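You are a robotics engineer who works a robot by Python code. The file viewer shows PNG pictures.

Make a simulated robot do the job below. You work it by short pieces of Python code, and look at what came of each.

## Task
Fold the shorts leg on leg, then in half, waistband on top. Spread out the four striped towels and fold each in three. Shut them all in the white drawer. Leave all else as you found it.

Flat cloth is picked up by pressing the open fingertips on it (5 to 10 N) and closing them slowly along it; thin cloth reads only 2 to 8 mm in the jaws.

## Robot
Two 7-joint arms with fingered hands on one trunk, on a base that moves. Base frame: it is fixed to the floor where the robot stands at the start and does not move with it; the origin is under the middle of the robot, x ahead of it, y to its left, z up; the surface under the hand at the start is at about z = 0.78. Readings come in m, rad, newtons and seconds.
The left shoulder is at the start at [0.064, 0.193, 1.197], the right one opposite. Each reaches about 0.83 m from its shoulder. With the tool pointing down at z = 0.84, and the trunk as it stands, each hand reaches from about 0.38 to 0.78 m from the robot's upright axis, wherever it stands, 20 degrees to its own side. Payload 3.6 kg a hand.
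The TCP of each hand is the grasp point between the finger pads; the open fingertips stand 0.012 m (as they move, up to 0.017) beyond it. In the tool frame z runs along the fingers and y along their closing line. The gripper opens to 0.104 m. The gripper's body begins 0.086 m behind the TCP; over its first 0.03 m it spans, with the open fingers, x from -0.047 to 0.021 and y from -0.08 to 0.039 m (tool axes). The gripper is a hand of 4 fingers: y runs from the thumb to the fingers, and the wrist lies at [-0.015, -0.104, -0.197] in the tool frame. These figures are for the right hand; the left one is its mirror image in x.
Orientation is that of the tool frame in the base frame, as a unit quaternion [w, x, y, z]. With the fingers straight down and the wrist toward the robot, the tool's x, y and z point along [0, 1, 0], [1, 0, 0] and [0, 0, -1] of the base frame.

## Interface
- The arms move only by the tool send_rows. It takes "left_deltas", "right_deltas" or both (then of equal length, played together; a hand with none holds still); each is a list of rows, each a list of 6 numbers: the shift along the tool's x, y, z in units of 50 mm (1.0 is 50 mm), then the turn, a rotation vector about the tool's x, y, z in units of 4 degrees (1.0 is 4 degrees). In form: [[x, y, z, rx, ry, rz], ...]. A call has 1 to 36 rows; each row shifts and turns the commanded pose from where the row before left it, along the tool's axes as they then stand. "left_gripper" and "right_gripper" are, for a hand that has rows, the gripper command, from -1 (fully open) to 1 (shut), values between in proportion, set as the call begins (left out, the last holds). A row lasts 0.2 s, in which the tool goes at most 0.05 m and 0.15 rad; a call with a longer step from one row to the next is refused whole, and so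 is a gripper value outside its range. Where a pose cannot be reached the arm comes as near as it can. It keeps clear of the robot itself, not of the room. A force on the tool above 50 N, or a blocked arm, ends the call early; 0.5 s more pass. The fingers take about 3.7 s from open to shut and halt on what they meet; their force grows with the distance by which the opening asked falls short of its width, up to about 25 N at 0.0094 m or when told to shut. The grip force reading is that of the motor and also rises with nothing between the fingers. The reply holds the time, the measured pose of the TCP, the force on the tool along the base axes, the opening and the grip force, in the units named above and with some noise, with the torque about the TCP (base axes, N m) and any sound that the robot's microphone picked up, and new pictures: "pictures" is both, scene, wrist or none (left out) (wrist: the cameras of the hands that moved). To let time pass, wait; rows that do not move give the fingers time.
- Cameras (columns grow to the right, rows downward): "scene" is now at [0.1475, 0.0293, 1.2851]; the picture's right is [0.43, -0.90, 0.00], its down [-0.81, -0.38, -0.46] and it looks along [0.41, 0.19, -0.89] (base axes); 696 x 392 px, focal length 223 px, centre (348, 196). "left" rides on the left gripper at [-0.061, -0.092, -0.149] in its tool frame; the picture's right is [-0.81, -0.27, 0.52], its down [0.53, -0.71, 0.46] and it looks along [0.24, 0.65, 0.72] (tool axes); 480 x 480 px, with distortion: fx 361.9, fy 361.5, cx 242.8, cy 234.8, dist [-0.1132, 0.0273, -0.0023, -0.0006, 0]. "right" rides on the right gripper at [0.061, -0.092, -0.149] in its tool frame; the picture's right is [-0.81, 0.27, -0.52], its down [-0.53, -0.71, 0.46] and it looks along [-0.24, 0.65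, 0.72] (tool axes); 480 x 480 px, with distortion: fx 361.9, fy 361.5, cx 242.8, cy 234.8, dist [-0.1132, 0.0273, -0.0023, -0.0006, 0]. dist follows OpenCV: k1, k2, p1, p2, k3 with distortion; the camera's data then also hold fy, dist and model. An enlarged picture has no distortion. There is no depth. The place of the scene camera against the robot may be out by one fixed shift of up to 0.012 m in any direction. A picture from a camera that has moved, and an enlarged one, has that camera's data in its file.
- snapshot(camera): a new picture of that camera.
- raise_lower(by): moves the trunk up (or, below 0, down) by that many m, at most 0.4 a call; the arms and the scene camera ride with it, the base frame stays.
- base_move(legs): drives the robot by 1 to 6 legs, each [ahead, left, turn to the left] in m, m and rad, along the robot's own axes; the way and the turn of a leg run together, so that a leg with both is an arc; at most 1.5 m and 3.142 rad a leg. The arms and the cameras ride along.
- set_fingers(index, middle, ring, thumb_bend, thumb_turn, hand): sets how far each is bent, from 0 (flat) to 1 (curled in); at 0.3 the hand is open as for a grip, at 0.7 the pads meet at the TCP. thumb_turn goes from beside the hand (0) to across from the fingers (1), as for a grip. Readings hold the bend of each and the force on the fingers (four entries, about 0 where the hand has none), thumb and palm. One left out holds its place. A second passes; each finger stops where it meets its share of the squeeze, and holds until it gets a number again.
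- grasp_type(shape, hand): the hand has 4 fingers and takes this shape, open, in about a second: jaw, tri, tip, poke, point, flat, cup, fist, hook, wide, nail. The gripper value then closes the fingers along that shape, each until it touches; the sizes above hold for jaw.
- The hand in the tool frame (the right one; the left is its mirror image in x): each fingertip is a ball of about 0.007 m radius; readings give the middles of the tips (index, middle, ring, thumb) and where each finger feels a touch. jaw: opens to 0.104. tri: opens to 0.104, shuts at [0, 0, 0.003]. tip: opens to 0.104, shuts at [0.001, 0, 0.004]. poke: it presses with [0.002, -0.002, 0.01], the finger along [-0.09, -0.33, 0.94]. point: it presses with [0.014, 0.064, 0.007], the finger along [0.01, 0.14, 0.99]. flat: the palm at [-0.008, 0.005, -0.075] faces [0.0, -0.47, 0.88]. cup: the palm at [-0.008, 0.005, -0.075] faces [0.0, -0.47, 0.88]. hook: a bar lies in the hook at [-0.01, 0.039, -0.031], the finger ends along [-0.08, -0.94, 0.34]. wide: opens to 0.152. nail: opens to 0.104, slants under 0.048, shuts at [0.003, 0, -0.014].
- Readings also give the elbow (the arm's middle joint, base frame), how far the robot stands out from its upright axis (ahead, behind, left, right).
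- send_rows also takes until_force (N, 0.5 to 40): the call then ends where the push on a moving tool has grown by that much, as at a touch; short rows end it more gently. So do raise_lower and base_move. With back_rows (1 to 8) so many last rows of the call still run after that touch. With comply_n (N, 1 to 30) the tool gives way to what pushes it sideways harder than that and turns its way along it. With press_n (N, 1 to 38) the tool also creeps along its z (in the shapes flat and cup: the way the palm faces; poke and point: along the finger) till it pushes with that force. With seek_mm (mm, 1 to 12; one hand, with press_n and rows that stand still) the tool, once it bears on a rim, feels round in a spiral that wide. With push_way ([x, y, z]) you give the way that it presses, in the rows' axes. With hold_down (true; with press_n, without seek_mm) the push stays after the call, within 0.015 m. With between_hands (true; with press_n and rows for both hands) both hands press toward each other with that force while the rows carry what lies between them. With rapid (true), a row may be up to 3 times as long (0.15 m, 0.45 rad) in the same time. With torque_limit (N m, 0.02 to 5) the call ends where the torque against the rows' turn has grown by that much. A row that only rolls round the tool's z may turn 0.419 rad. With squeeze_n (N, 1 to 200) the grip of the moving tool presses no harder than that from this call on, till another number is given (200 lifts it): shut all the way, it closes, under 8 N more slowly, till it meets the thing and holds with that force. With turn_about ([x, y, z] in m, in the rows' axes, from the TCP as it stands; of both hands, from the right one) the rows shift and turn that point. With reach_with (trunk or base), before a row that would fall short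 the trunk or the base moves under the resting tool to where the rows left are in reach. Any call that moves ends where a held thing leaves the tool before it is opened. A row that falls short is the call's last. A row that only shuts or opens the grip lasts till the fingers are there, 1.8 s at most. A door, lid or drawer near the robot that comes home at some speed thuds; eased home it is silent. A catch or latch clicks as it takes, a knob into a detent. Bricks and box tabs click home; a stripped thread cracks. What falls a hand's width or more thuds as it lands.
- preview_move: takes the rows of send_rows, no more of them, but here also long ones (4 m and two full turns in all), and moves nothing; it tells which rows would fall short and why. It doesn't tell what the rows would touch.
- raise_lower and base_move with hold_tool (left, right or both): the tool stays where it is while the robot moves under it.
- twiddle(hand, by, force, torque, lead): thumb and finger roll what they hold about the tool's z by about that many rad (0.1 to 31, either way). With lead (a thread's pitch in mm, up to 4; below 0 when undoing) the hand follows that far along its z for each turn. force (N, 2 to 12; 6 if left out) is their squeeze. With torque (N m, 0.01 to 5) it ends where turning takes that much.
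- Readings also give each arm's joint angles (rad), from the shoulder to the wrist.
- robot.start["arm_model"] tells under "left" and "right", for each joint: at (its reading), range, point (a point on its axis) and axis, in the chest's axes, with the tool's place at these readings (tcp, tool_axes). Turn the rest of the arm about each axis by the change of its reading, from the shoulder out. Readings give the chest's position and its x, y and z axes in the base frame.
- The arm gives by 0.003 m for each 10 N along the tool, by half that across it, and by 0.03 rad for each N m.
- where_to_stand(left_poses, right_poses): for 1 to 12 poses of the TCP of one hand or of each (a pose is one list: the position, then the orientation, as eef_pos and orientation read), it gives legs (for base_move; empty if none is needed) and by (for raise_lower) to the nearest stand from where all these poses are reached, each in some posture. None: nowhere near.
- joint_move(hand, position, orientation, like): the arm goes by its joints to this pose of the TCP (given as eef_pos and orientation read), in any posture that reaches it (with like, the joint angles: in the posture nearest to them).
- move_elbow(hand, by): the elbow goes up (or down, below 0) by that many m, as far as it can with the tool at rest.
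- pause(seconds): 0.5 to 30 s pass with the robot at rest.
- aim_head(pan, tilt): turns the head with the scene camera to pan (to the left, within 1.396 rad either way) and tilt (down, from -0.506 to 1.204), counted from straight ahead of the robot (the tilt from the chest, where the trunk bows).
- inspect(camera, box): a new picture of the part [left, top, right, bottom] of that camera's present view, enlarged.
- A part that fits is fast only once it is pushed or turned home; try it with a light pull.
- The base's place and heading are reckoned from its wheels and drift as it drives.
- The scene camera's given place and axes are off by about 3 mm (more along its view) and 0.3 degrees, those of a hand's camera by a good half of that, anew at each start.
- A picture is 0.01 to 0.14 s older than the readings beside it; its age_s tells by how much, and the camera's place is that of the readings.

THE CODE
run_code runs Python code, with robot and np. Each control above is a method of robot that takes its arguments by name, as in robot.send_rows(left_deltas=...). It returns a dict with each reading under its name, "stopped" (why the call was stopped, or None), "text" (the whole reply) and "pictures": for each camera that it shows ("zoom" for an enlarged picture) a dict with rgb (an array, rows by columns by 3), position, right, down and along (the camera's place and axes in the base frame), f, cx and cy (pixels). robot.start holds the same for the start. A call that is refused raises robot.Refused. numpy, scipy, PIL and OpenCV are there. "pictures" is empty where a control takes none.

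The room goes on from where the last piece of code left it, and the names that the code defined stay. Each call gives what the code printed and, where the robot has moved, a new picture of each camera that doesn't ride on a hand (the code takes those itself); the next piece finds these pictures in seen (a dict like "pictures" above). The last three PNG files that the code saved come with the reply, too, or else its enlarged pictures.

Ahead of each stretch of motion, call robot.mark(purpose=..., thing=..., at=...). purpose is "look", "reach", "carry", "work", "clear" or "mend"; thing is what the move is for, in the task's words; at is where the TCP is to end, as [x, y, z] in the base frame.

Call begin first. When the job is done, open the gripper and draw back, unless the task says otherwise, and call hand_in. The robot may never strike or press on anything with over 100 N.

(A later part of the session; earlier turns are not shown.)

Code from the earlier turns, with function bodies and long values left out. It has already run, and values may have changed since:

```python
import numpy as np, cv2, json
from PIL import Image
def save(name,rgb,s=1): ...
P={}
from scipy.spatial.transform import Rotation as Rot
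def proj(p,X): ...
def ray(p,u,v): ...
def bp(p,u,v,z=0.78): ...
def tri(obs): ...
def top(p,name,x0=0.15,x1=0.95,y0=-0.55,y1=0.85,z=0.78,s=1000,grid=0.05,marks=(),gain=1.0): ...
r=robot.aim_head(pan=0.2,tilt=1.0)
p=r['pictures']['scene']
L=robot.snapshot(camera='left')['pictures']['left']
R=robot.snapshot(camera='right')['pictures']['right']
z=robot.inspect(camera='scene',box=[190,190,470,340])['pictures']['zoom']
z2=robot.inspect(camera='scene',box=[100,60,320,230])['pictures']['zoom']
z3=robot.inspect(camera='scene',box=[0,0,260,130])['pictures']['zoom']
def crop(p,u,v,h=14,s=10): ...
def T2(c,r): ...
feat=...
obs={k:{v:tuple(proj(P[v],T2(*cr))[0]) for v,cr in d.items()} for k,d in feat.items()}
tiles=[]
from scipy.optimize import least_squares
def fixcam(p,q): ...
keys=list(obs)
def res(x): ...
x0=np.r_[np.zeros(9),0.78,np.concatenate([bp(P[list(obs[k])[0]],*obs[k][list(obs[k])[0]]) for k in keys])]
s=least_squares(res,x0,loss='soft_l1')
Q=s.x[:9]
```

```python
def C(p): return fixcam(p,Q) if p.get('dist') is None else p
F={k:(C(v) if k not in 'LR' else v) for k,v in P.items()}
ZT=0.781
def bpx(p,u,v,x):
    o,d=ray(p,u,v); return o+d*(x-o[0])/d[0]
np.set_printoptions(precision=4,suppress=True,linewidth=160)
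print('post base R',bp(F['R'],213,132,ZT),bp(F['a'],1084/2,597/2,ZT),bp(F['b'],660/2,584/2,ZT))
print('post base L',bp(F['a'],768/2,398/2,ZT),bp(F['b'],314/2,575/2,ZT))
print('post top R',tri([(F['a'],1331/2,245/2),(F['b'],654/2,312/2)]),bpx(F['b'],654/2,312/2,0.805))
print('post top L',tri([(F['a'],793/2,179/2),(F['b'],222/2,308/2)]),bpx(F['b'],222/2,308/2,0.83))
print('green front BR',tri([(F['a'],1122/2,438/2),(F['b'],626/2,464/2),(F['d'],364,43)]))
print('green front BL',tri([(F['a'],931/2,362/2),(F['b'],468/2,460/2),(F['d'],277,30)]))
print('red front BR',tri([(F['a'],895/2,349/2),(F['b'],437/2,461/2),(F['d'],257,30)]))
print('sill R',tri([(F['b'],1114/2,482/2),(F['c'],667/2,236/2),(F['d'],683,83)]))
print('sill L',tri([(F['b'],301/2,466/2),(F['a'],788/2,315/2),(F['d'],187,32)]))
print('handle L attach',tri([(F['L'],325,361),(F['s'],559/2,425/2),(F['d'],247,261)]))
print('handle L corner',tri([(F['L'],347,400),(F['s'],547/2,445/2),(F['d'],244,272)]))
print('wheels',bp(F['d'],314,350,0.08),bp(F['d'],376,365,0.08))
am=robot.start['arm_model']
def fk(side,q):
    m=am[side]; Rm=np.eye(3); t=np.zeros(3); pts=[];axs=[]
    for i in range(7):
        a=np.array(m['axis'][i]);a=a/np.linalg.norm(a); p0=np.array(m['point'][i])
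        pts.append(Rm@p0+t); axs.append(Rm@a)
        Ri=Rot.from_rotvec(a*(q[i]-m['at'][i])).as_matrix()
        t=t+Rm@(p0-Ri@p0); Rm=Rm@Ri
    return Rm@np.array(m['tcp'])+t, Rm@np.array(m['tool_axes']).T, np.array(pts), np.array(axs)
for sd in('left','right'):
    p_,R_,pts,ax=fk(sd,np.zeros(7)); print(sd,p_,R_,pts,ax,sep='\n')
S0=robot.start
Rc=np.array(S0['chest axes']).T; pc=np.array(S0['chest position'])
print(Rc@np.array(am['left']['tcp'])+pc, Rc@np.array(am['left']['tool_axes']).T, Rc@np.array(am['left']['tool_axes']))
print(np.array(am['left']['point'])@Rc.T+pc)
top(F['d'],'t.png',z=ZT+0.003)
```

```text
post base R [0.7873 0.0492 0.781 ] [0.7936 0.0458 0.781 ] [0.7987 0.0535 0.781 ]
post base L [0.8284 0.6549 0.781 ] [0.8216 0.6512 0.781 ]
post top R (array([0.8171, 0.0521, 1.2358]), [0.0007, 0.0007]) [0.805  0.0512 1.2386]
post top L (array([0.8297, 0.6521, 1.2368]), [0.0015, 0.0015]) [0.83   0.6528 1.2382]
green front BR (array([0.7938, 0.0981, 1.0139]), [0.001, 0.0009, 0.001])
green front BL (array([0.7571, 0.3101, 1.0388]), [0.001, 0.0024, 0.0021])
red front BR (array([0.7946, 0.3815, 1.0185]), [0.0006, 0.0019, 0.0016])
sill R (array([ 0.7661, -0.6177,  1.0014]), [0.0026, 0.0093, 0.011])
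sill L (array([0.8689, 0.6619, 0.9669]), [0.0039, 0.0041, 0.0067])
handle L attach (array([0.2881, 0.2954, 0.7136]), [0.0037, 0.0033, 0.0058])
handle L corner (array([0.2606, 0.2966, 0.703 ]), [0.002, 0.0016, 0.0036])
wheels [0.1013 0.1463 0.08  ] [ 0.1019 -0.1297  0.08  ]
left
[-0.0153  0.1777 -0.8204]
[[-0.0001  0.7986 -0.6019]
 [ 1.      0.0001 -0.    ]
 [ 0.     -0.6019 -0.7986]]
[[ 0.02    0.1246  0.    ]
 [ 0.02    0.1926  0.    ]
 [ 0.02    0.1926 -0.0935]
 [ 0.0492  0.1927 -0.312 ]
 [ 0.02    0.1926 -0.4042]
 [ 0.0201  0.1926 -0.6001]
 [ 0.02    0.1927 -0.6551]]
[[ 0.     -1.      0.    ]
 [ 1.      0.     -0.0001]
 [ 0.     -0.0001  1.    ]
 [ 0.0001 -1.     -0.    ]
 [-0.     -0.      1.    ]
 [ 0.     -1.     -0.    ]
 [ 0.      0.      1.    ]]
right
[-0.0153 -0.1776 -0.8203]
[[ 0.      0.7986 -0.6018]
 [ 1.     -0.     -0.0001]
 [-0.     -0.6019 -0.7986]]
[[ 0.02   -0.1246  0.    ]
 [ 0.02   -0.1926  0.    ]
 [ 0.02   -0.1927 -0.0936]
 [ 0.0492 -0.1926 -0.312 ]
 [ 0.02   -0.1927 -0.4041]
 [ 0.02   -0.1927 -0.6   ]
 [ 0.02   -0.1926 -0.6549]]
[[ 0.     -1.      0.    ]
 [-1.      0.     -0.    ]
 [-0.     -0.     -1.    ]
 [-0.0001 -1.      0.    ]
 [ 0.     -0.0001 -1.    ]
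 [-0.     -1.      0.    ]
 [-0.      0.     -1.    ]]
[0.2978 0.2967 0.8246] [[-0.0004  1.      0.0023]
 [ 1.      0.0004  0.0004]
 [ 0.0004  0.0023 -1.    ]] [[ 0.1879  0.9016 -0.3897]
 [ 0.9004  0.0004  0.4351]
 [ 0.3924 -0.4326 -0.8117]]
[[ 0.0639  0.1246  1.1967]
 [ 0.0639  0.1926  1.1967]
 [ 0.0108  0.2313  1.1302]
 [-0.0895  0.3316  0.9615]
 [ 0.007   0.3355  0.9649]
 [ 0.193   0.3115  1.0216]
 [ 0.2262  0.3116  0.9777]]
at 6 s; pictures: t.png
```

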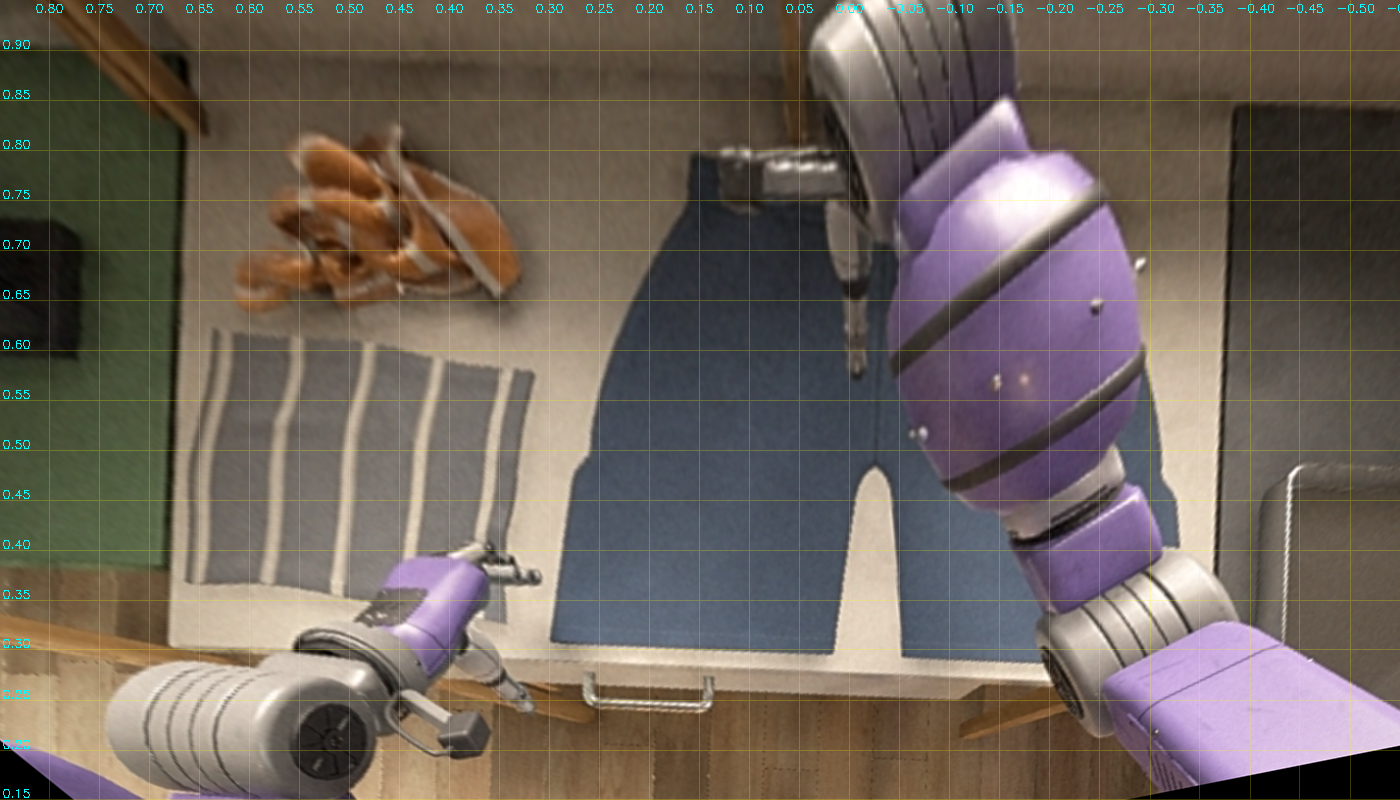

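```python
R0=np.array([[0,1,0],[1,0,0],[0,0,-1.]])   # columns: tool x,y,z
def Rz(a): return Rot.from_rotvec([0,0,np.radians(a)]).as_matrix()
def Rx(a): return Rot.from_rotvec([np.radians(a),0,0]).as_matrix()
def Ry(a): return Rot.from_rotvec([0,np.radians(a),0]).as_matrix()
def ori(yaw=0,roll=0,pitch=0):
    # yaw about vertical; roll about tool y (closing line); pitch about tool x
    return Rz(yaw)@R0@Ry(roll)@Rx(pitch)
def q2R(q): return Rot.from_quat([q[1],q[2],q[3],q[0]]).as_matrix()
def R2q(M): q=Rot.from_matrix(M).as_quat(); return [float(q[3]),float(q[0]),float(q[1]),float(q[2])]
ST=dict(robot.start)
def chest(base=None,dz=0):
    Rc=np.array(ST['chest axes']).T; pc=np.array(ST['chest position'])
    if base is None: return Rc,pc+[0,0,dz]
    b=ST['robot x, y, heading']; Rb=Rz(np.degrees(b[2])); Rn=Rz(base[2])
    return Rn@Rb.T@Rc, Rn@Rb.T@(pc-[b[0],b[1],0])+[base[0],base[1],dz]
def segd(a,b,c,d):
    t=np.linspace(0,1,9)[:,None]; A=a+t*(b-a); B=c+t*(d-c)
    return np.sqrt(((A[:,None]-B[None])**2).sum(-1).min())
def ik(side,p,Rt,base=None,q0=None,dz=0,elb=None):
    Rc,pc=chest(base,dz); pl=Rc.T@(np.array(p)-pc); Rl=Rc.T@Rt
    rg=np.array(am[side]['range']); lo=rg[:,0]+0.03; hi=rg[:,1]-0.03
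    q=np.clip(np.array(q0 if q0 is not None else [0.6,0.4,-0.3,1.6,0,-1.0,0.3]),lo,hi); qr=q.copy()
    for it in range(80):
        pp,RR,pts,ax=fk(side,q)
        e=np.r_[pl-pp,0.2*Rot.from_matrix(Rl@RR.T).as_rotvec()]
        if np.linalg.norm(e)<2e-4: break
        J=np.vstack([np.cross(ax,pp-pts).T,0.2*ax.T]); free=np.ones(7)
        for _ in range(3):
            Jf=J*free; dq=Jf.T@np.linalg.solve(Jf@Jf.T+1e-4*np.eye(6),e)
            bad=((q+dq>hi)&(q>=hi-1e-6))|((q+dq<lo)&(q<=lo+1e-6))
            if not (bad&(free>0)).any(): break
            free[bad]=0
        dq*=min(1,0.3/(np.abs(dq).max()+1e-9)); q=np.clip(q+dq,lo,hi)
    W=pts@Rc.T+pc
    return dict(q=q,err=np.linalg.norm(e),sh=W[1],el=W[3],wr=W[5],tcp=np.array(p),loc=pts)
def show(s): return 'err %.3f q %s el %s wr %s'%(s['err'],np.round(s['q'],2),np.round(s['el'],2),np.round(s['wr'],2))
print(ori(-90,25)[:,2],ori(-90,-25)[:,2])
for base,pf,pn in [((0.02,0.33,-20),(0.75,0.14,0.79),(0.335,0.275,0.79)),((0.04,0.38,-30),(0.75,0.14,0.79),(0.335,0.275,0.79)),((0.02,0.0,-20),(0.735,-0.22,0.79),(0.31,-0.315,0.79)),((0.04,0.05,-30),(0.735,-0.22,0.79),(0.31,-0.315,0.79))]:
    print(base)
    for yaw,roll in[(-90,0),(-90,25),(-90,-25),(-60,0),(-30,0)]:
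        print('  L',yaw,roll,show(ik('left',pf,ori(yaw,roll),base)))
    for yaw,roll in[(90,0),(60,0),(0,0)]:
        print('  R',yaw,roll,show(ik('right',pn,ori(yaw,roll),base)))
```

```text
[ 0.4226  0.     -0.9063] [-0.4226 -0.     -0.9063]
(0.02, 0.33, -20)
  L -90 0 err 0.091 q [ 1.62 -0.02 -0.77  0.13  1.37 -0.99 -1.41] el [0.42 0.4  1.07] wr [0.66 0.26 0.99]
  L -90 25 err 0.037 q [ 1.54  0.06 -1.11  0.36  1.54 -0.63 -1.44] el [0.4  0.35 1.09] wr [0.65 0.25 0.97]
  L -90 -25 err 0.138 q [ 1.62  0.02 -0.61  0.16  1.29 -1.23 -1.21] el [0.42 0.41 1.06] wr [0.67 0.28 1.  ]
  L -60 0 err 0.061 q [ 1.62 -0.07 -0.89  0.06  1.33 -0.71 -0.87] el [0.41 0.38 1.07] wr [0.65 0.24 0.98]
  L -30 0 err 0.028 q [ 1.61 -0.1  -0.89  0.14  0.73 -0.59  0.09] el [0.41 0.37 1.06] wr [0.63 0.21 0.98]
  R 90 0 err 0.000 q [ 0.96  0.38 -1.03  1.9   1.1  -1.35 -0.8 ] el [ 0.13 -0.02  0.94] wr [0.35 0.17 0.99]
  R 60 0 err 0.000 q [ 0.71  0.37 -0.89  2.08  0.68 -1.32 -0.34] el [0.07 0.01 0.91] wr [0.3  0.18 0.99]
  R 0 0 err 0.000 q [ 0.27  0.04 -0.82  2.18 -0.36 -1.43  0.38] el [-0.02  0.15  0.89] wr [0.23 0.26 0.99]
(0.04, 0.38, -30)
  L -90 0 err 0.053 q [ 1.61  0.12 -0.83  0.18  1.49 -0.93 -1.34] el [0.46 0.42 1.07] wr [0.69 0.26 0.99]
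  L -90 25 err 0.000 q [ 1.5   0.15 -0.76  0.39  1.19 -0.67 -1.33] el [0.45 0.4  1.06] wr [0.68 0.24 0.98]
  L -90 -25 err 0.126 q [ 1.53  0.19 -0.54  0.36  1.23 -1.35 -1.06] el [0.46 0.38 1.11] wr [0.71 0.28 1.  ]
  L -60 0 err 0.027 q [ 1.62  0.06 -0.9   0.12  1.34 -0.71 -0.76] el [0.45 0.4  1.07] wr [0.68 0.24 0.98]
  L -30 0 err 0.001 q [ 1.58 -0.02 -0.33  0.19  0.22 -0.67  0.13] el [0.44 0.35 1.09] wr [0.67 0.21 0.99]
  R 90 0 err 0.000 q [ 1.01  0.36 -1.07  1.85  1.19 -1.4  -0.94] el [0.11 0.02 0.95] wr [0.35 0.17 0.99]
  R 60 0 err 0.000 q [ 0.78  0.39 -0.94  2.05  0.82 -1.31 -0.48] el [0.05 0.04 0.92] wr [0.3  0.18 0.99]
  R 0 0 err 0.000 q [ 0.31  0.11 -0.83  2.21 -0.21 -1.41  0.26] el [-0.03  0.18  0.88] wr [0.23 0.26 0.99]
(0.02, 0.0, -20)
  L -90 0 err 0.094 q [ 1.63 -0.08 -0.77  0.09  1.33 -0.98 -1.37] el [0.41 0.05 1.07] wr [ 0.65 -0.1   0.99]
  L -90 25 err 0.038 q [ 1.59 -0.09 -1.13  0.11  1.69 -0.61 -1.59] el [0.41 0.05 1.06] wr [ 0.63 -0.11  0.96]
  L -90 -25 err 0.142 q [ 1.63 -0.03 -0.6   0.14  1.26 -1.23 -1.18] el [0.41 0.06 1.07] wr [ 0.66 -0.07  1.  ]
  L -60 0 err 0.061 q [ 1.62 -0.12 -0.94  0.06  1.32 -0.69 -0.8 ] el [0.41 0.04 1.07] wr [ 0.63 -0.11  0.98]
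  L -30 0 err 0.030 q [ 1.63 -0.18 -0.82  0.06  0.6  -0.58  0.15] el [0.4  0.02 1.07] wr [ 0.62 -0.14  0.99]
  R 90 0 err 0.000 q [ 0.91  0.91 -0.75  1.74  1.6  -1.39 -1.42] el [ 0.04 -0.46  1.02] wr [ 0.32 -0.42  0.99]
  R 60 0 err 0.000 q [ 0.67  1.   -0.58  1.92  1.45 -1.07 -0.93] el [-0.01 -0.46  1.02] wr [ 0.27 -0.41  0.99]
  R 0 0 err 0.000 q [ 0.21  0.66 -0.19  2.26  0.46 -1.16  0.21] el [-0.08 -0.37  0.95] wr [ 0.21 -0.33  0.99]
(0.04, 0.05, -30)
  L -90 0 err 0.065 q [ 1.62  0.04 -0.75  0.12  1.37 -0.95 -1.31] el [0.45 0.06 1.07] wr [ 0.68 -0.1   0.99]
  L -90 25 err 0.000 q [ 1.54  0.06 -0.75  0.3   1.16 -0.64 -1.32] el [0.44 0.04 1.07] wr [ 0.67 -0.12  0.98]
  L -90 -25 err 0.108 q [ 1.61  0.1  -0.59  0.17  1.35 -1.16 -1.13] el [0.45 0.08 1.06] wr [ 0.69 -0.07  0.99]
  L -60 0 err 0.030 q [ 1.62  0.   -0.93  0.1   1.31 -0.68 -0.69] el [0.45 0.05 1.07] wr [ 0.67 -0.11  0.98]
  L -30 0 err 0.006 q [ 1.62 -0.09 -0.45  0.09  0.25 -0.61  0.22] el [0.43 0.02 1.08] wr [ 0.65 -0.15  0.99]
  R 90 0 err 0.000 q [ 1.08  0.76 -0.84  1.54  1.59 -1.53 -1.58] el [ 0.04 -0.4   1.01] wr [ 0.33 -0.42  0.99]
  R 60 0 err 0.000 q [ 0.87  0.87 -0.68  1.74  1.5  -1.23 -1.12] el [-0.02 -0.4   1.01] wr [ 0.27 -0.41  0.99]
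  R 0 0 err 0.000 q [ 0.4   0.68 -0.29  2.12  0.63 -1.14  0.04] el [-0.08 -0.32  0.95] wr [ 0.21 -0.33  0.99]
at 6 s; pictures: none, as the robot has not moved
```

```python
from scipy.spatial.transform import Slerp
def upd(r):
    for k,v in r.items():
        if k not in('pictures','text'): ST[k]=v
    return r
def pose(s): return np.array(ST[s+'_eef_pos'],float), q2R(ST[s+'_orientation'])
def path(start,wps,n):
    # smooth path through waypoints; n = rows per segment
    ps=[start[0]]+[np.array(w[0],float) for w in wps]; Rs=[start[1]]+[w[1] for w in wps]
    t=np.r_[0,np.cumsum(n)]; tt=np.arange(1,t[-1]+1)
    from scipy.interpolate import PchipInterpolator as PI
    Pp=PI(t,np.array(ps))(tt); Rr=Slerp(t,Rot.from_matrix(np.array(Rs)))(tt).as_matrix()
    return list(zip(Pp,Rr))
def rows_of(start,pl):
    p,Rm=start; out=[]
    for pn,Rn in pl:
        out.append([float(v) for v in np.r_[Rm.T@(pn-p)/0.05,np.degrees(Rot.from_matrix(Rm.T@Rn).as_rotvec())/4]]); p,Rm=pn,Rn
    return out
def plan(L=None,R=None,v=0.03,w=0.12,starts=None):
    d={s:x for s,x in(('left',L),('right',R)) if x is not None}
    st={s:(starts[s] if starts else pose(s)) for s in d}
    m=len(next(iter(d.values()))); vs=np.broadcast_to(v,(m,)); n=np.ones(m,int)
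    for s,x in d.items():
        pr=st[s]
        for i,wp in enumerate(x):
            n[i]=max(n[i],int(np.ceil(np.linalg.norm(np.array(wp[0])-pr[0])/vs[i]-1e-6)),int(np.ceil(Rot.from_matrix(pr[1].T@wp[1]).magnitude()/w-1e-6))); pr=(np.array(wp[0]),wp[1])
    while True:
        rows={s:rows_of(st[s],path(st[s],x,n)) for s,x in d.items()}
        bad=[i for s in rows for i,r in enumerate(rows[s]) if np.linalg.norm(r[:3])>0.98 or np.radians(4*np.linalg.norm(r[3:]))>0.148]
        if not bad: return rows
        n[np.searchsorted(np.cumsum(n),bad[0],side='right')]+=1
def brief(r=None):
    for s in('left','right'):
        print(s[0].upper(),np.array(ST[s+'_eef_pos']),'F',ST[s+'_wrist_force'],'w',ST[s+'_grip_width'],'gf',ST[s+'_gripper_force'],'ff',ST[s+'_finger forces'],'q',np.round(ST[s+'_joint angles'],2),'el',ST[s+'_elbow'])
    print('t',ST['time_s'],'base',ST['robot x, y, heading'],'chest',ST['chest position'],'stopped',ST.get('stopped'),{k:v for k,v in (r or {}).items() if k not in robot.start})
def gv(wd): return float(np.clip(1-2*wd/0.104,-1,1))
def go(L=None,R=None,gl=None,gr=None,v=0.03,w=0.12,pic=None,quiet=False,**kw):
    rows=plan(L,R,v,w); N=len(next(iter(rows.values()))); k=int(np.ceil(N/36)); sz=int(np.ceil(N/k))
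    for i in range(0,N,sz):
        a={s+'_deltas':x[i:i+sz] for s,x in rows.items()}
        if i==0:
            if gl is not None: a['left_gripper']=gl
            if gr is not None: a['right_gripper']=gr
        if pic and i+sz>=N: a['pictures']=pic
        r=upd(robot.send_rows(**a,**kw))
        if r['stopped']: break
    if not quiet or r['stopped']: brief(r)
    for s,x in(('left',L),('right',R)):
        if x is not None:
            p_,R_=pose(s); e=p_-x[-1][0]; a=np.degrees(Rot.from_matrix(R_.T@x[-1][1]).magnitude())
            if np.linalg.norm(e)>0.004 or a>2: print('  OFF',s,e,round(a,1))
    return r
def prev(L=None,R=None,v=0.048,w=0.145):
    d={s:x for s,x in(('left',L),('right',R)) if x is not None}
    r=robot.preview_move(**{s+'_deltas':rows_of(pose(s),[(np.array(p,float),Rm) for p,Rm in x]) for s,x in d.items()})
    print(r['text']); return r
def cur_base(): b=ST['robot x, y, heading']; return (b[0],b[1],np.degrees(b[2]))
def rebase(wp,frm,to=None):
    to=to or cur_base(); M=Rz(to[2]-frm[2])
    return (M@(np.array(wp[0],float)-[frm[0],frm[1],0])+[to[0],to[1],0], M@wp[1])
def leg(to,frm=None):
    frm=frm or cur_base(); d=Rz(frm[2]).T@np.array([to[0]-frm[0],to[1]-frm[1],0]); th=np.radians(to[2]-frm[2])
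    if abs(th)>1e-3:
        V=np.array([[np.sin(th),-(1-np.cos(th))],[1-np.cos(th),np.sin(th)]])/th; d[:2]=np.linalg.solve(V,d[:2])
    return [float(d[0]),float(d[1]),float(th)]
B0=(0.05,0.31,-40); B1=(0.05,0.06,-40)
OL=ori(-90,22); OR=ori(90,0)
Lw=[((0.76,0.142,0.85),OL),((0.76,0.142,0.79),OL),((0.735,0.09,0.895),OL)]
Rw=[((0.335,0.275,0.86),OR),((0.335,0.275,0.79),OR),((0.325,0.105,1.0),OR)]
Le=[((0.744,-0.214,0.80),OL)]; Re=[((0.31,-0.315,0.80),OR)]
for b,Ls,Rs in((B0,Lw,Rw),(B1,Le,Re)):
    for a,c in zip(Ls,Rs): print(show(ik('left',*a,b)),'|',show(ik('right',*c,b)))
LL=[rebase(x,B0) for x in Lw]+[rebase(x,B1) for x in Le]; RR=[rebase(x,B0) for x in Rw]+[rebase(x,B1) for x in Re]
print([x[0] for x in LL],[x[0] for x in RR])
r=prev(LL,RR); print(r.keys())
```

```text
err 0.000 q [ 1.2   0.71 -0.57  1.19  1.12 -0.95 -0.94] el [0.49 0.44 1.03] wr [0.7  0.25 1.04] | err 0.000 q [ 1.05  0.02 -1.14  1.87  1.12 -1.6  -0.76] el [0.13 0.01 0.95] wr [0.35 0.17 1.06]
err 0.000 q [ 1.18  0.67 -0.65  1.03  1.19 -0.8  -1.05] el [0.48 0.43 1.02] wr [0.7  0.25 0.98] | err 0.000 q [ 0.99  0.07 -1.22  1.74  1.06 -1.44 -0.9 ] el [0.11 0.02 0.93] wr [0.35 0.17 0.99]
err 0.000 q [ 1.26  0.63 -0.55  1.28  0.96 -1.08 -0.77] el [0.49 0.41 1.04] wr [0.67 0.19 1.08] | err 0.000 q [ 1.38  0.3  -0.81  1.96  1.65 -1.81 -0.77] el [ 0.13 -0.1   1.03] wr [0.34 0.   1.2 ]
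err 0.000 q [ 1.35  0.41 -0.69  0.8   1.02 -0.79 -0.97] el [0.48 0.09 1.03] wr [ 0.68 -0.11  0.99] | err 0.000 q [ 1.23  0.57 -0.94  1.41  1.56 -1.62 -1.62] el [ 0.04 -0.38  1.01] wr [ 0.33 -0.42  1.  ]
[array([0.6512, 0.3276, 0.85  ]), array([0.6512, 0.3276, 0.79  ]), array([0.6654, 0.2717, 0.895 ]), array([0.707 , 0.2361, 0.8   ])] [array([0.24  , 0.1567, 0.86  ]), array([0.24  , 0.1567, 0.79  ]), array([0.3415, 0.02  , 1.    ]), array([ 0.4391, -0.12  ,  0.8   ])]
every row is in reach
left fingertips at the last pose, as now bent (base frame): [[0.741, 0.189, 0.795], [0.754, 0.199, 0.8], [0.766, 0.207, 0.81], [0.67, 0.282, 0.798]]
right fingertips at the last pose, as now bent (base frame): [[0.397, -0.079, 0.797], [0.41, -0.067, 0.796], [0.423, -0.057, 0.8], [0.477, -0.165, 0.798]]
dict_keys(['stopped', 'text', 'every row is in reach', 'left fingertips at the last pose, as now bent (base frame)', 'right fingertips at the last pose, as now bent (base frame)', 'pictures'])
at 6 s; pictures: scene
```

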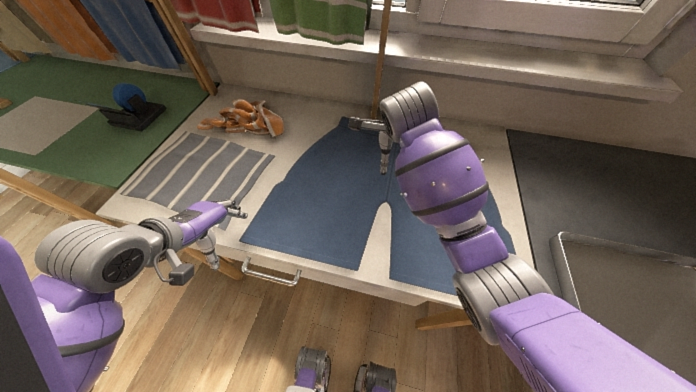

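```python
robot.mark(purpose='look',thing='floor beside the robot',at=[0.5767,-0.005,0.864])
for nm,(pa,ti) in dict(e=(-1.39,0.55),f=(1.39,0.55)).items():
    r=upd(robot.aim_head(pan=pa,tilt=ti)); P[nm]=r['pictures']['scene']; save(nm+'.png',P[nm]['rgb'],1.6)
```

```text
at 11 s; pictures: scene, e.png, f.png
```

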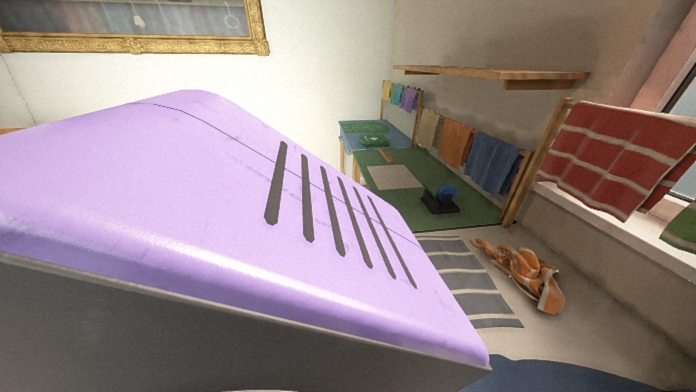

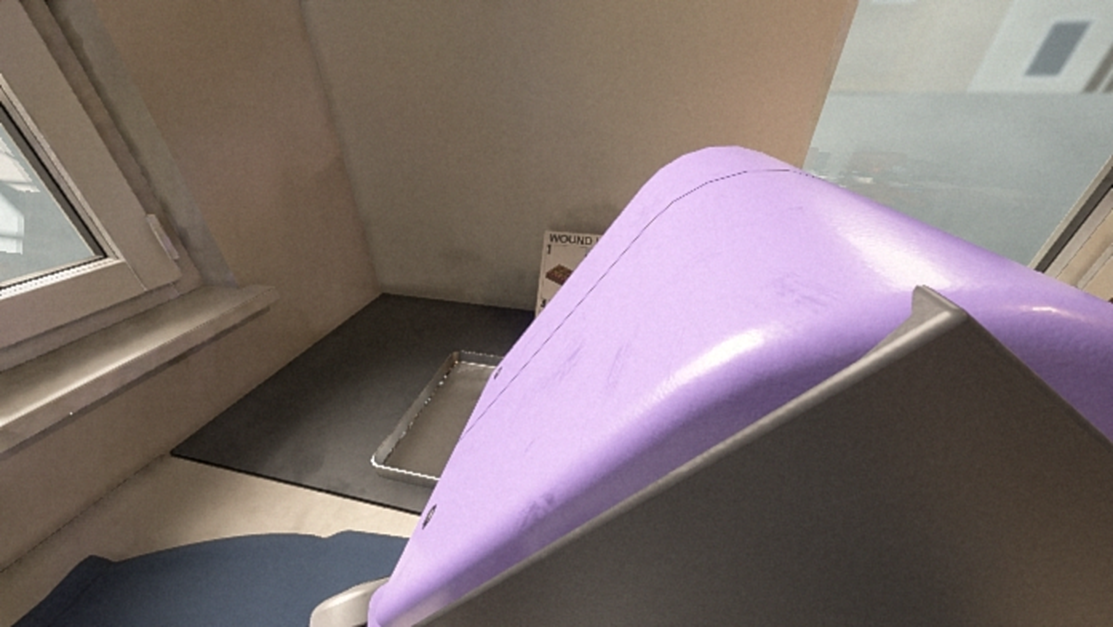

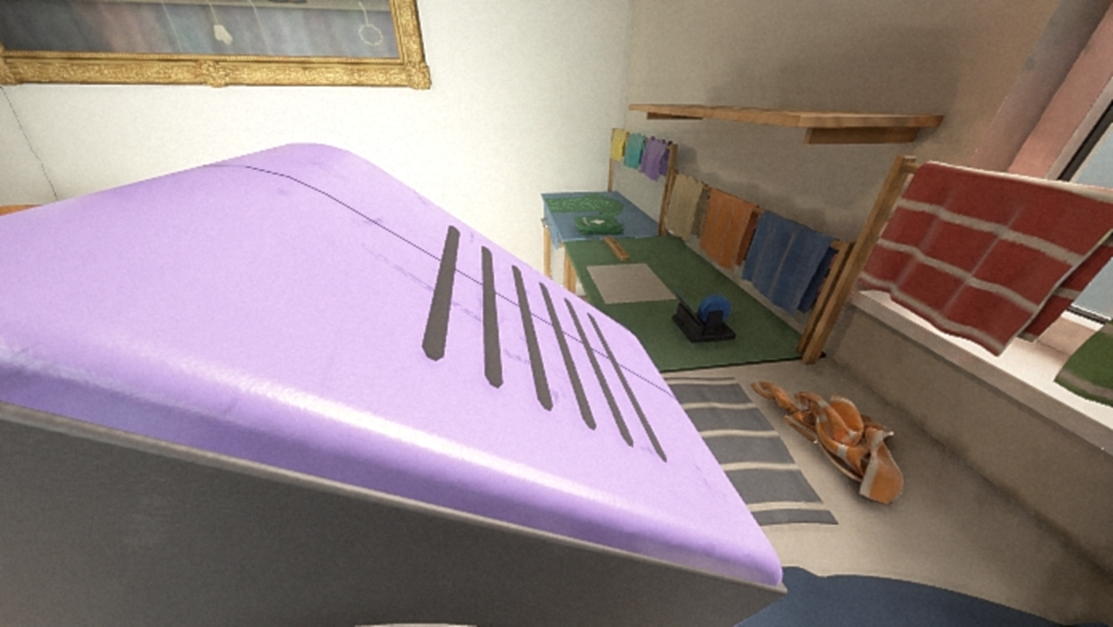

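```python
OL=ori(-90,26)
robot.mark(purpose='reach',thing='shorts, left side seam',at=[0.76,0.142,0.79])
upd(robot.aim_head(pan=0.15,tilt=0.98))
Lr=rebase(((0.72,0.15,0.875),OL),B0); Rr=rebase(((0.335,0.275,0.865),OR),B0)
pl,Rl=pose('left'); pr,Rr0=pose('right')
go(L=[((0.40,0.31,0.89),ori(-15,8)),Lr],R=[((0.46,0.03,0.885),ori(45,0)),Rr],gl=gv(0.046),gr=gv(0.046),v=0.035,w=0.14)
r=upd(robot.base_move(legs=[leg(B0)])); brief(r)
print(ST['left_fingertips'],ST['right_fingertips'])
def cams(*names):
    o={}
    for n in names: o[n]=C(robot.snapshot(camera=n)['pictures'][n])
    return o
V=cams('scene','left','right')
save('lr.png',np.hstack([V['left']['rgb'],V['right']['rgb']]),1.4); top(V['scene'],'t.png',z=ZT+0.003)
```

```text
L [0.6155 0.308  0.8748] F [0.0, 0.4, 0.1] w 0.0444 gf 0.2 ff [0.1, 0.1, 0.0, 0.0, 0.0, 0.0] q [ 0.98  0.7  -0.33  1.53  0.89 -1.08 -0.8 ] el [0.212, 0.386, 0.999]
R [0.2398 0.1576 0.8657] F [0.0, -0.3, -0.2] w 0.0444 gf 0.0 ff [0.0, 0.0, 0.0, 0.0, 0.0, 0.1] q [ 1.16  0.05 -1.22  1.88  1.19 -1.51 -0.7 ] el [0.275, -0.182, 0.965]
t 16.8 base [-0.001, 0.0006, -0.001] chest [0.0458, -0.0, 1.2053] stopped None {"left joints allow a turn about the tool's z of": [2.443, -1.047], "right joints allow a turn about the tool's z of": [2.094, -1.745]}
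L [0.7211 0.1304 0.8751] F [0.3, 0.3, -0.1] w 0.0444 gf 0.0 ff [0.0, 0.1, 0.1, 0.0, 0.0, 0.1] q [ 0.98  0.7  -0.33  1.53  0.88 -1.08 -0.8 ] el [0.468, 0.454, 0.999]
R [0.3392 0.2626 0.8659] F [0.1, -0.1, 0.0] w 0.0444 gf 0.1 ff [0.0, 0.1, 0.1, 0.0, 0.0, 0.0] q [ 1.15  0.05 -1.22  1.88  1.19 -1.51 -0.7 ] el [0.143, -0.016, 0.965]
t 20.2 base [0.0535, 0.3044, -0.715] chest [0.0892, 0.2707, 1.2053] stopped None {}
[[-0.0065, 0.0298, 0.0039], [0.011, 0.0299, 0.0043], [0.0272, 0.0293, -0.0003], [0.0004, -0.0301, 0.0031]] [[0.005, 0.0304, 0.0039], [-0.0111, 0.0306, 0.0034], [-0.0269, 0.0314, 0.0001], [0.0002, -0.0302, 0.0036]]
at 20 s; pictures: scene, lr.png, t.png
```

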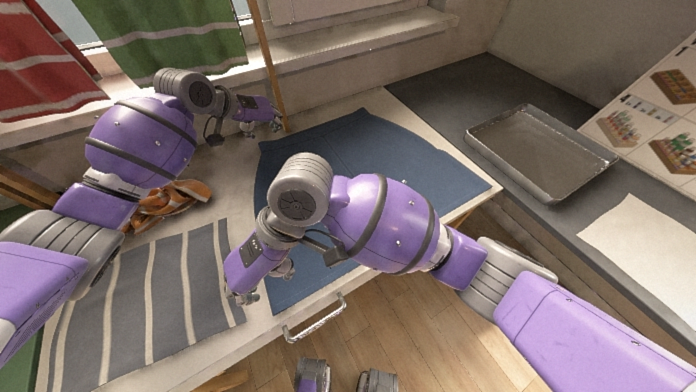

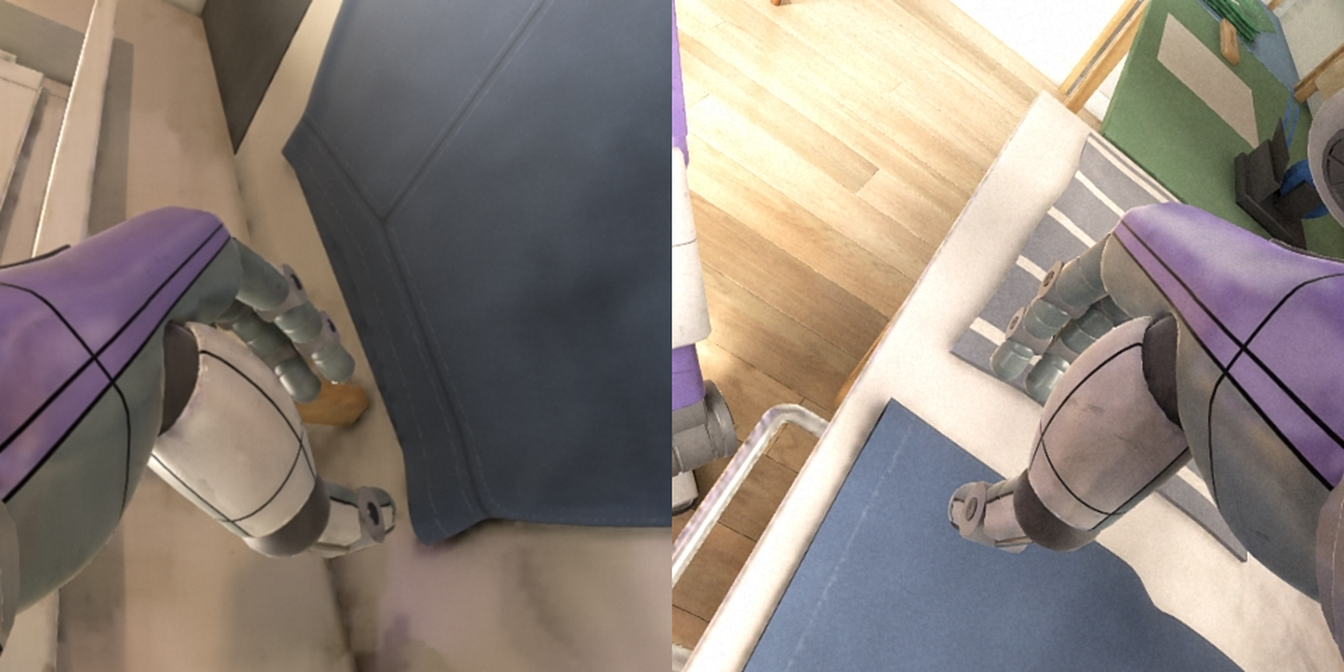

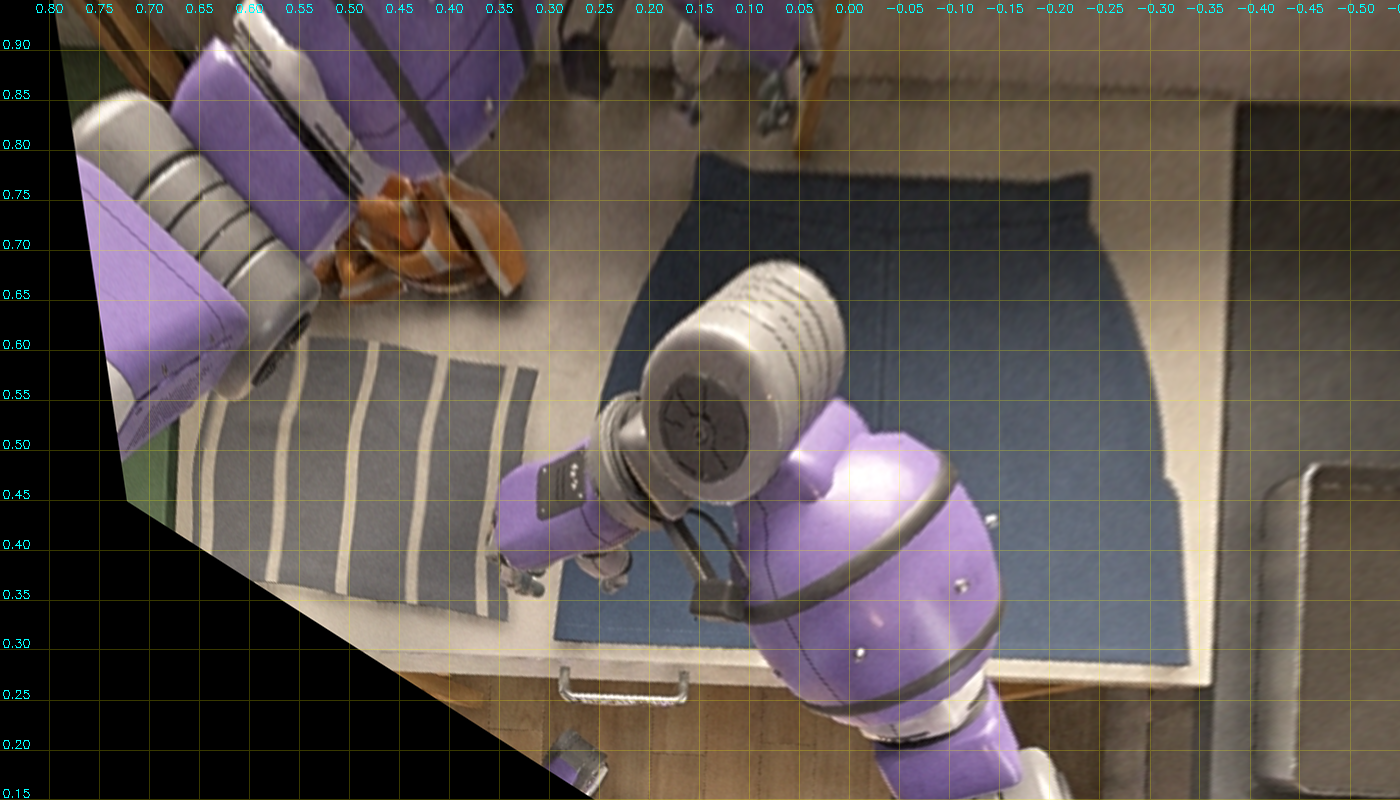

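```python
a=top(V['left'],'t1.png',x0=0.55,x1=0.85,y0=-0.3,y1=0.3,z=ZT+0.004,s=2000,gain=1.3)
b=top(V['right'],'t2.png',x0=0.25,x1=0.55,y0=0.05,y1=0.55,z=ZT+0.004,s=2000)
print(bp(V['right'],(892-672)/1.4,398/1.4,0.785), bp(V['left'],425/1.4,543/1.4,0.785), bp(V['left'],283/1.4,153/1.4,0.785))
print(tri([(V['right'],(892-672)/1.4,398/1.4),(V['scene'],271.5,315.5)]),tri([(V['left'],283/1.4,153/1.4),(V['scene'],363,107)]))
```

```text
[0.31  0.295 0.785] [0.7943 0.1456 0.785 ] [ 0.7765 -0.2512  0.785 ]
(array([0.3118, 0.2986, 0.7789]), [0.001, 0.001]) (array([ 0.7702, -0.237 ,  0.7892]), [0.002, 0.002])
at 20 s; pictures: t1.png, t2.png
```

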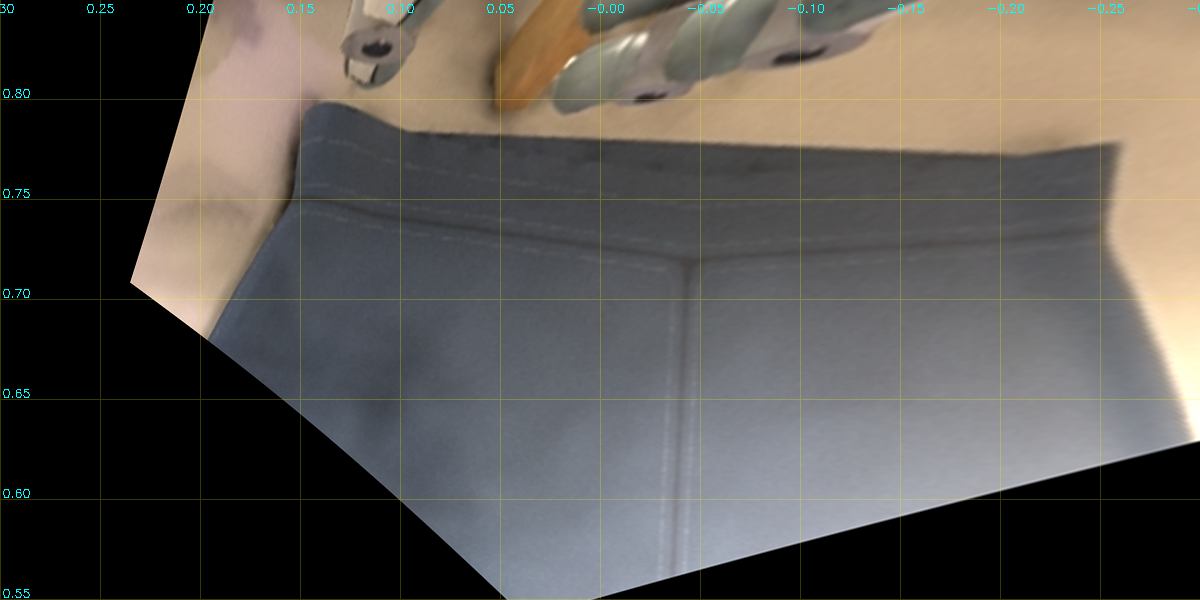

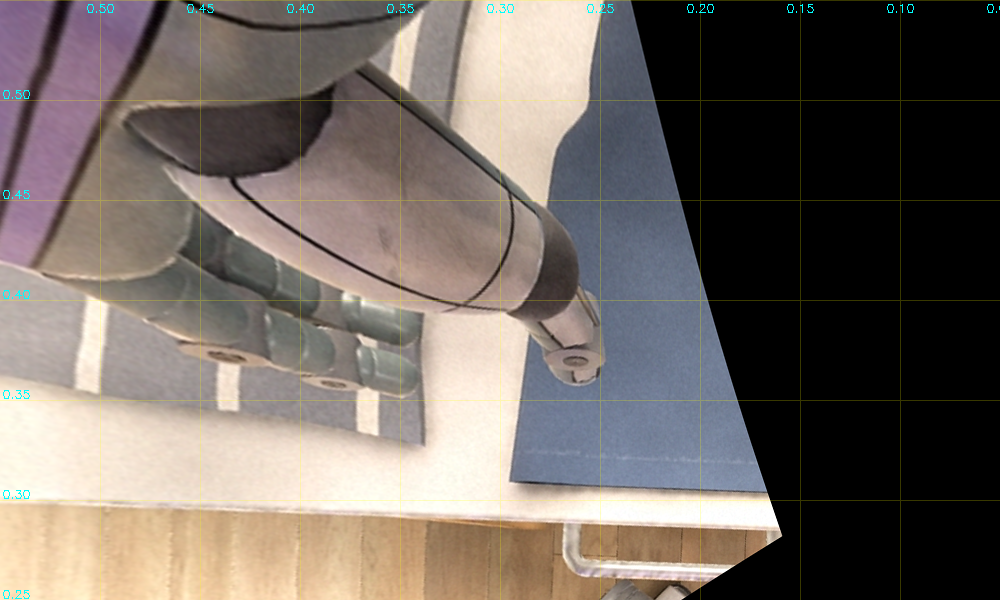

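```python
OL=ori(-90,26,-4); OR=ori(90,0,3)
robot.mark(purpose='reach',thing='shorts, left side seam',at=[0.765,0.137,0.793])
go(L=[((0.763,0.137,0.83),OL),((0.765,0.137,0.803),OL)],R=[((0.335,0.274,0.83),OR),((0.335,0.274,0.801),OR)],v=[0.022,0.012])
Z=[[0,0,0,0,0,0]]
def down(s): return [float(v) for v in pose(s)[1].T@np.array([0,0,-1.])]
print(down('left'),down('right'))
r=upd(robot.send_rows(left_deltas=Z*7,right_deltas=Z*7,press_n=6,pictures='wrist')); brief(r)
def lr(r,name='lr.png'):
    ims=[r['pictures'][k]['rgb'] for k in('left','right') if k in r['pictures']]; save(name,np.hstack(ims),1.4)
lr(r); print(r['text'])
```

```text
L [0.7652 0.1373 0.803 ] F [0.4, 0.1, 0.2] w 0.0444 gf 0.0 ff [0.0, 0.1, 0.1, 0.1, 0.0, 0.0] q [ 1.01  0.62 -0.32  1.15  1.07 -0.86 -1.17] el [0.465, 0.43, 0.991]
R [0.3351 0.274  0.8007] F [-0.1, -0.3, 0.1] w 0.0444 gf 0.1 ff [0.0, 0.1, 0.1, 0.0, 0.0, 0.1] q [ 1.09  0.05 -1.33  1.77  1.08 -1.42 -0.78] el [0.132, -0.002, 0.95]
t 21.7 base [0.0536, 0.3046, -0.715] chest [0.0898, 0.2712, 1.2053] stopped None {"left joints allow a turn about the tool's z of": [0.873, -0.873], "right joints allow a turn about the tool's z of": [1.92, -1.396]}
[-0.43495039195308366, -0.06746974454281475, 0.8979231537894465] [-0.0018947097026924668, 0.05196860937701426, 0.9986469214464951]
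L [0.7699 0.1364 0.7952] F [-1.7, 0.4, 4.8] w 0.0456 gf 0.1 ff [0.0, 0.1, 0.0, 0.1, 3.5, 0.0] q [ 1.03  0.6  -0.32  1.09  1.09 -0.84 -1.22] el [0.466, 0.423, 0.992]
R [0.3353 0.2749 0.7937] F [0.0, -0.1, 6.5] w 0.0448 gf 0.0 ff [5.8, 0.5, 0.1, 0.0, 0.1, 0.1] q [ 1.08  0.05 -1.34  1.75  1.08 -1.4  -0.81] el [0.129, -0.001, 0.948]
t 23.6 base [0.0536, 0.3046, -0.715] chest [0.0889, 0.2714, 1.2053] stopped None {'left_mean force': [-0.82, 0.56, 2.73], 'left_touch': [None, None, None, [-0.0033, -0.0335, 0.0123]], 'right_mean force': [0.68, 0.03, 3.62], 'right_touch': [[0.0101, 0.0316, 0.0123], [-0.0064, 0.0295, 0.0121], None, None], "left joints allow a turn about the tool's z of": [0.873, -0.873], "right joints allow a turn about the tool's z of": [1.92, -1.396]}
time_s: 23.6
left_eef_pos: [0.7699, 0.1364, 0.7952]
left_orientation: [0.036, 0.974, -0.006, 0.224]
left_wrist_force: [-1.7, 0.4, 4.8]
left_mean force: [-0.82, 0.56, 2.73]
left_ft_torque: [0.06, 0.07, -0.03]
left_grip_width: 0.0456
left_gripper_force: 0.1
left_shape: jaw
left_bend: [0.53, 0.53, 0.52, 0.52, 1.0]
left_finger forces: [0.0, 0.1, 0.0, 0.1, 3.5, 0.0]
left_fingertips: [[-0.0065, 0.0298, 0.0039], [0.011, 0.0299, 0.0043], [0.0272, 0.0293, -0.0003], [0.0005, -0.0314, 0.0034]]
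left_touch: [-, -, -, [-0.0033, -0.0335, 0.0123]]
left_joint angles: [1.028, 0.599, -0.321, 1.087, 1.087, -0.84, -1.215]
left_elbow: [0.466, 0.423, 0.992]
right_eef_pos: [0.3353, 0.2749, 0.7937]
right_orientation: [0.0, 0.002, 1.0, -0.022]
right_wrist_force: [0.0, -0.1, 6.5]
right_mean force: [0.68, 0.03, 3.62]
right_ft_torque: [0.19, 0.1, 0.03]
right_grip_width: 0.0448
right_gripper_force: 0.0
right_shape: jaw
right_bend: [0.53, 0.53, 0.52, 0.54, 1.0]
right_finger forces: [5.8, 0.5, 0.1, 0.0, 0.1, 0.1]
right_fingertips: [[0.005, 0.0304, 0.0039], [-0.0111, 0.0306, 0.0034], [-0.0269, 0.0314, 0.0001], [0.0002, -0.0308, 0.0036]]
right_touch: [[0.0101, 0.0316, 0.0123], [-0.0064, 0.0295, 0.0121], -, -]
right_joint angles: [1.08, 0.051, -1.335, 1.752, 1.08, -1.396, -0.806]
right_elbow: [0.129, -0.001, 0.948]
left joints allow a turn about the tool's z of: [0.873, -0.873]
right joints allow a turn about the tool's z of: [1.92, -1.396]
trunk travel left (down, up): [-0.428, 0.108]
robot x, y, heading: [0.0536, 0.3046, -0.715]
stands out: [0.7, 0.26, 0.46, 0.26]
chest position: [0.0889, 0.2714, 1.2053]
chest axes: [[0.6813, -0.5905, -0.4326], [0.6551, 0.7555, 0.0004], [0.3266, -0.2837, 0.9016]]
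head pan, tilt: [0.15, 0.979]
at 24 s; pictures: scene, lr.png
```

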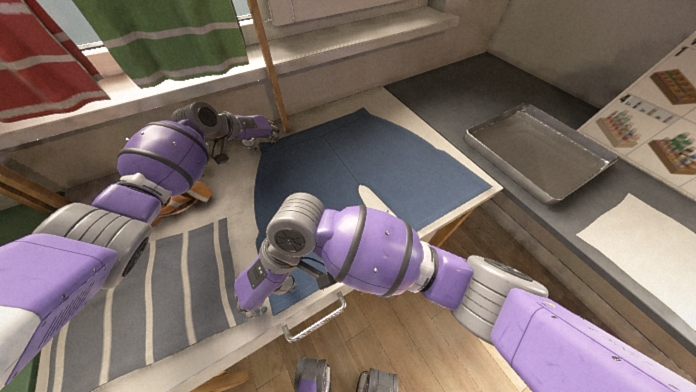

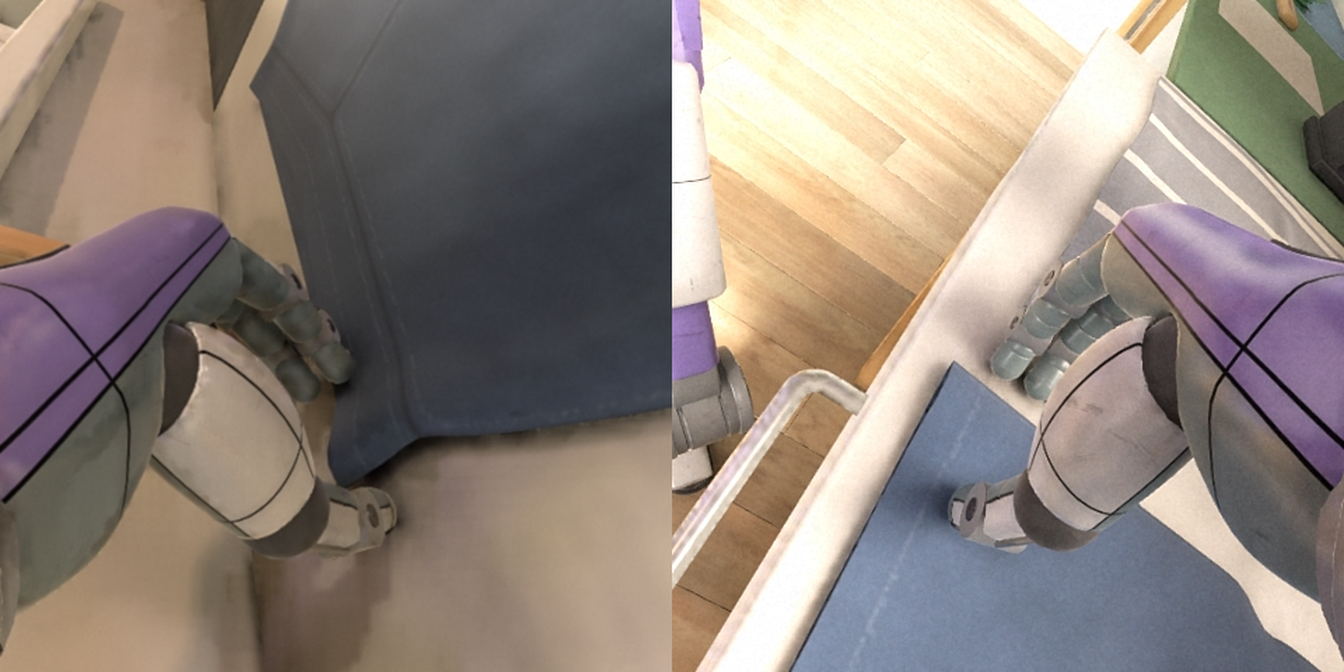

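```python
ZT=0.780
def touch():
    for s in('left','right'): print(s,'ff',ST[s+'_finger forces'],'tips',ST[s+'_fingertips'])
dl=down('left')
r=upd(robot.send_rows(left_deltas=[[0,0,0,0.35,0,0]]*2+Z*3,right_deltas=[[0,0,0,-0.35,0,0]]*2+Z*3,press_n=7,pictures='wrist')); brief(r); lr(r)
```

```text
L [0.7706 0.1357 0.7963] F [-1.9, 0.8, 7.4] w 0.0456 gf 0.0 ff [0.0, 0.0, 0.1, 0.0, 0.1, 0.0] q [ 1.04  0.6  -0.34  1.09  1.02 -0.86 -1.15] el [0.468, 0.419, 0.994]
R [0.3352 0.2743 0.793 ] F [-0.2, 0.6, 7.3] w 0.046 gf 0.1 ff [0.1, 0.0, 0.0, 0.0, 0.1, 0.0] q [ 1.07  0.07 -1.32  1.75  1.11 -1.38 -0.84] el [0.125, -0.003, 0.946]
t 25.1 base [0.0536, 0.3046, -0.715] chest [0.0887, 0.2717, 1.2054] stopped None {'left_mean force': [-1.96, 0.77, 6.71], 'right_mean force': [-0.11, 0.3, 6.48], "left joints allow a turn about the tool's z of": [0.698, -0.873], "right joints allow a turn about the tool's z of": [1.745, -1.571]}
at 25 s; pictures: scene, lr.png
```

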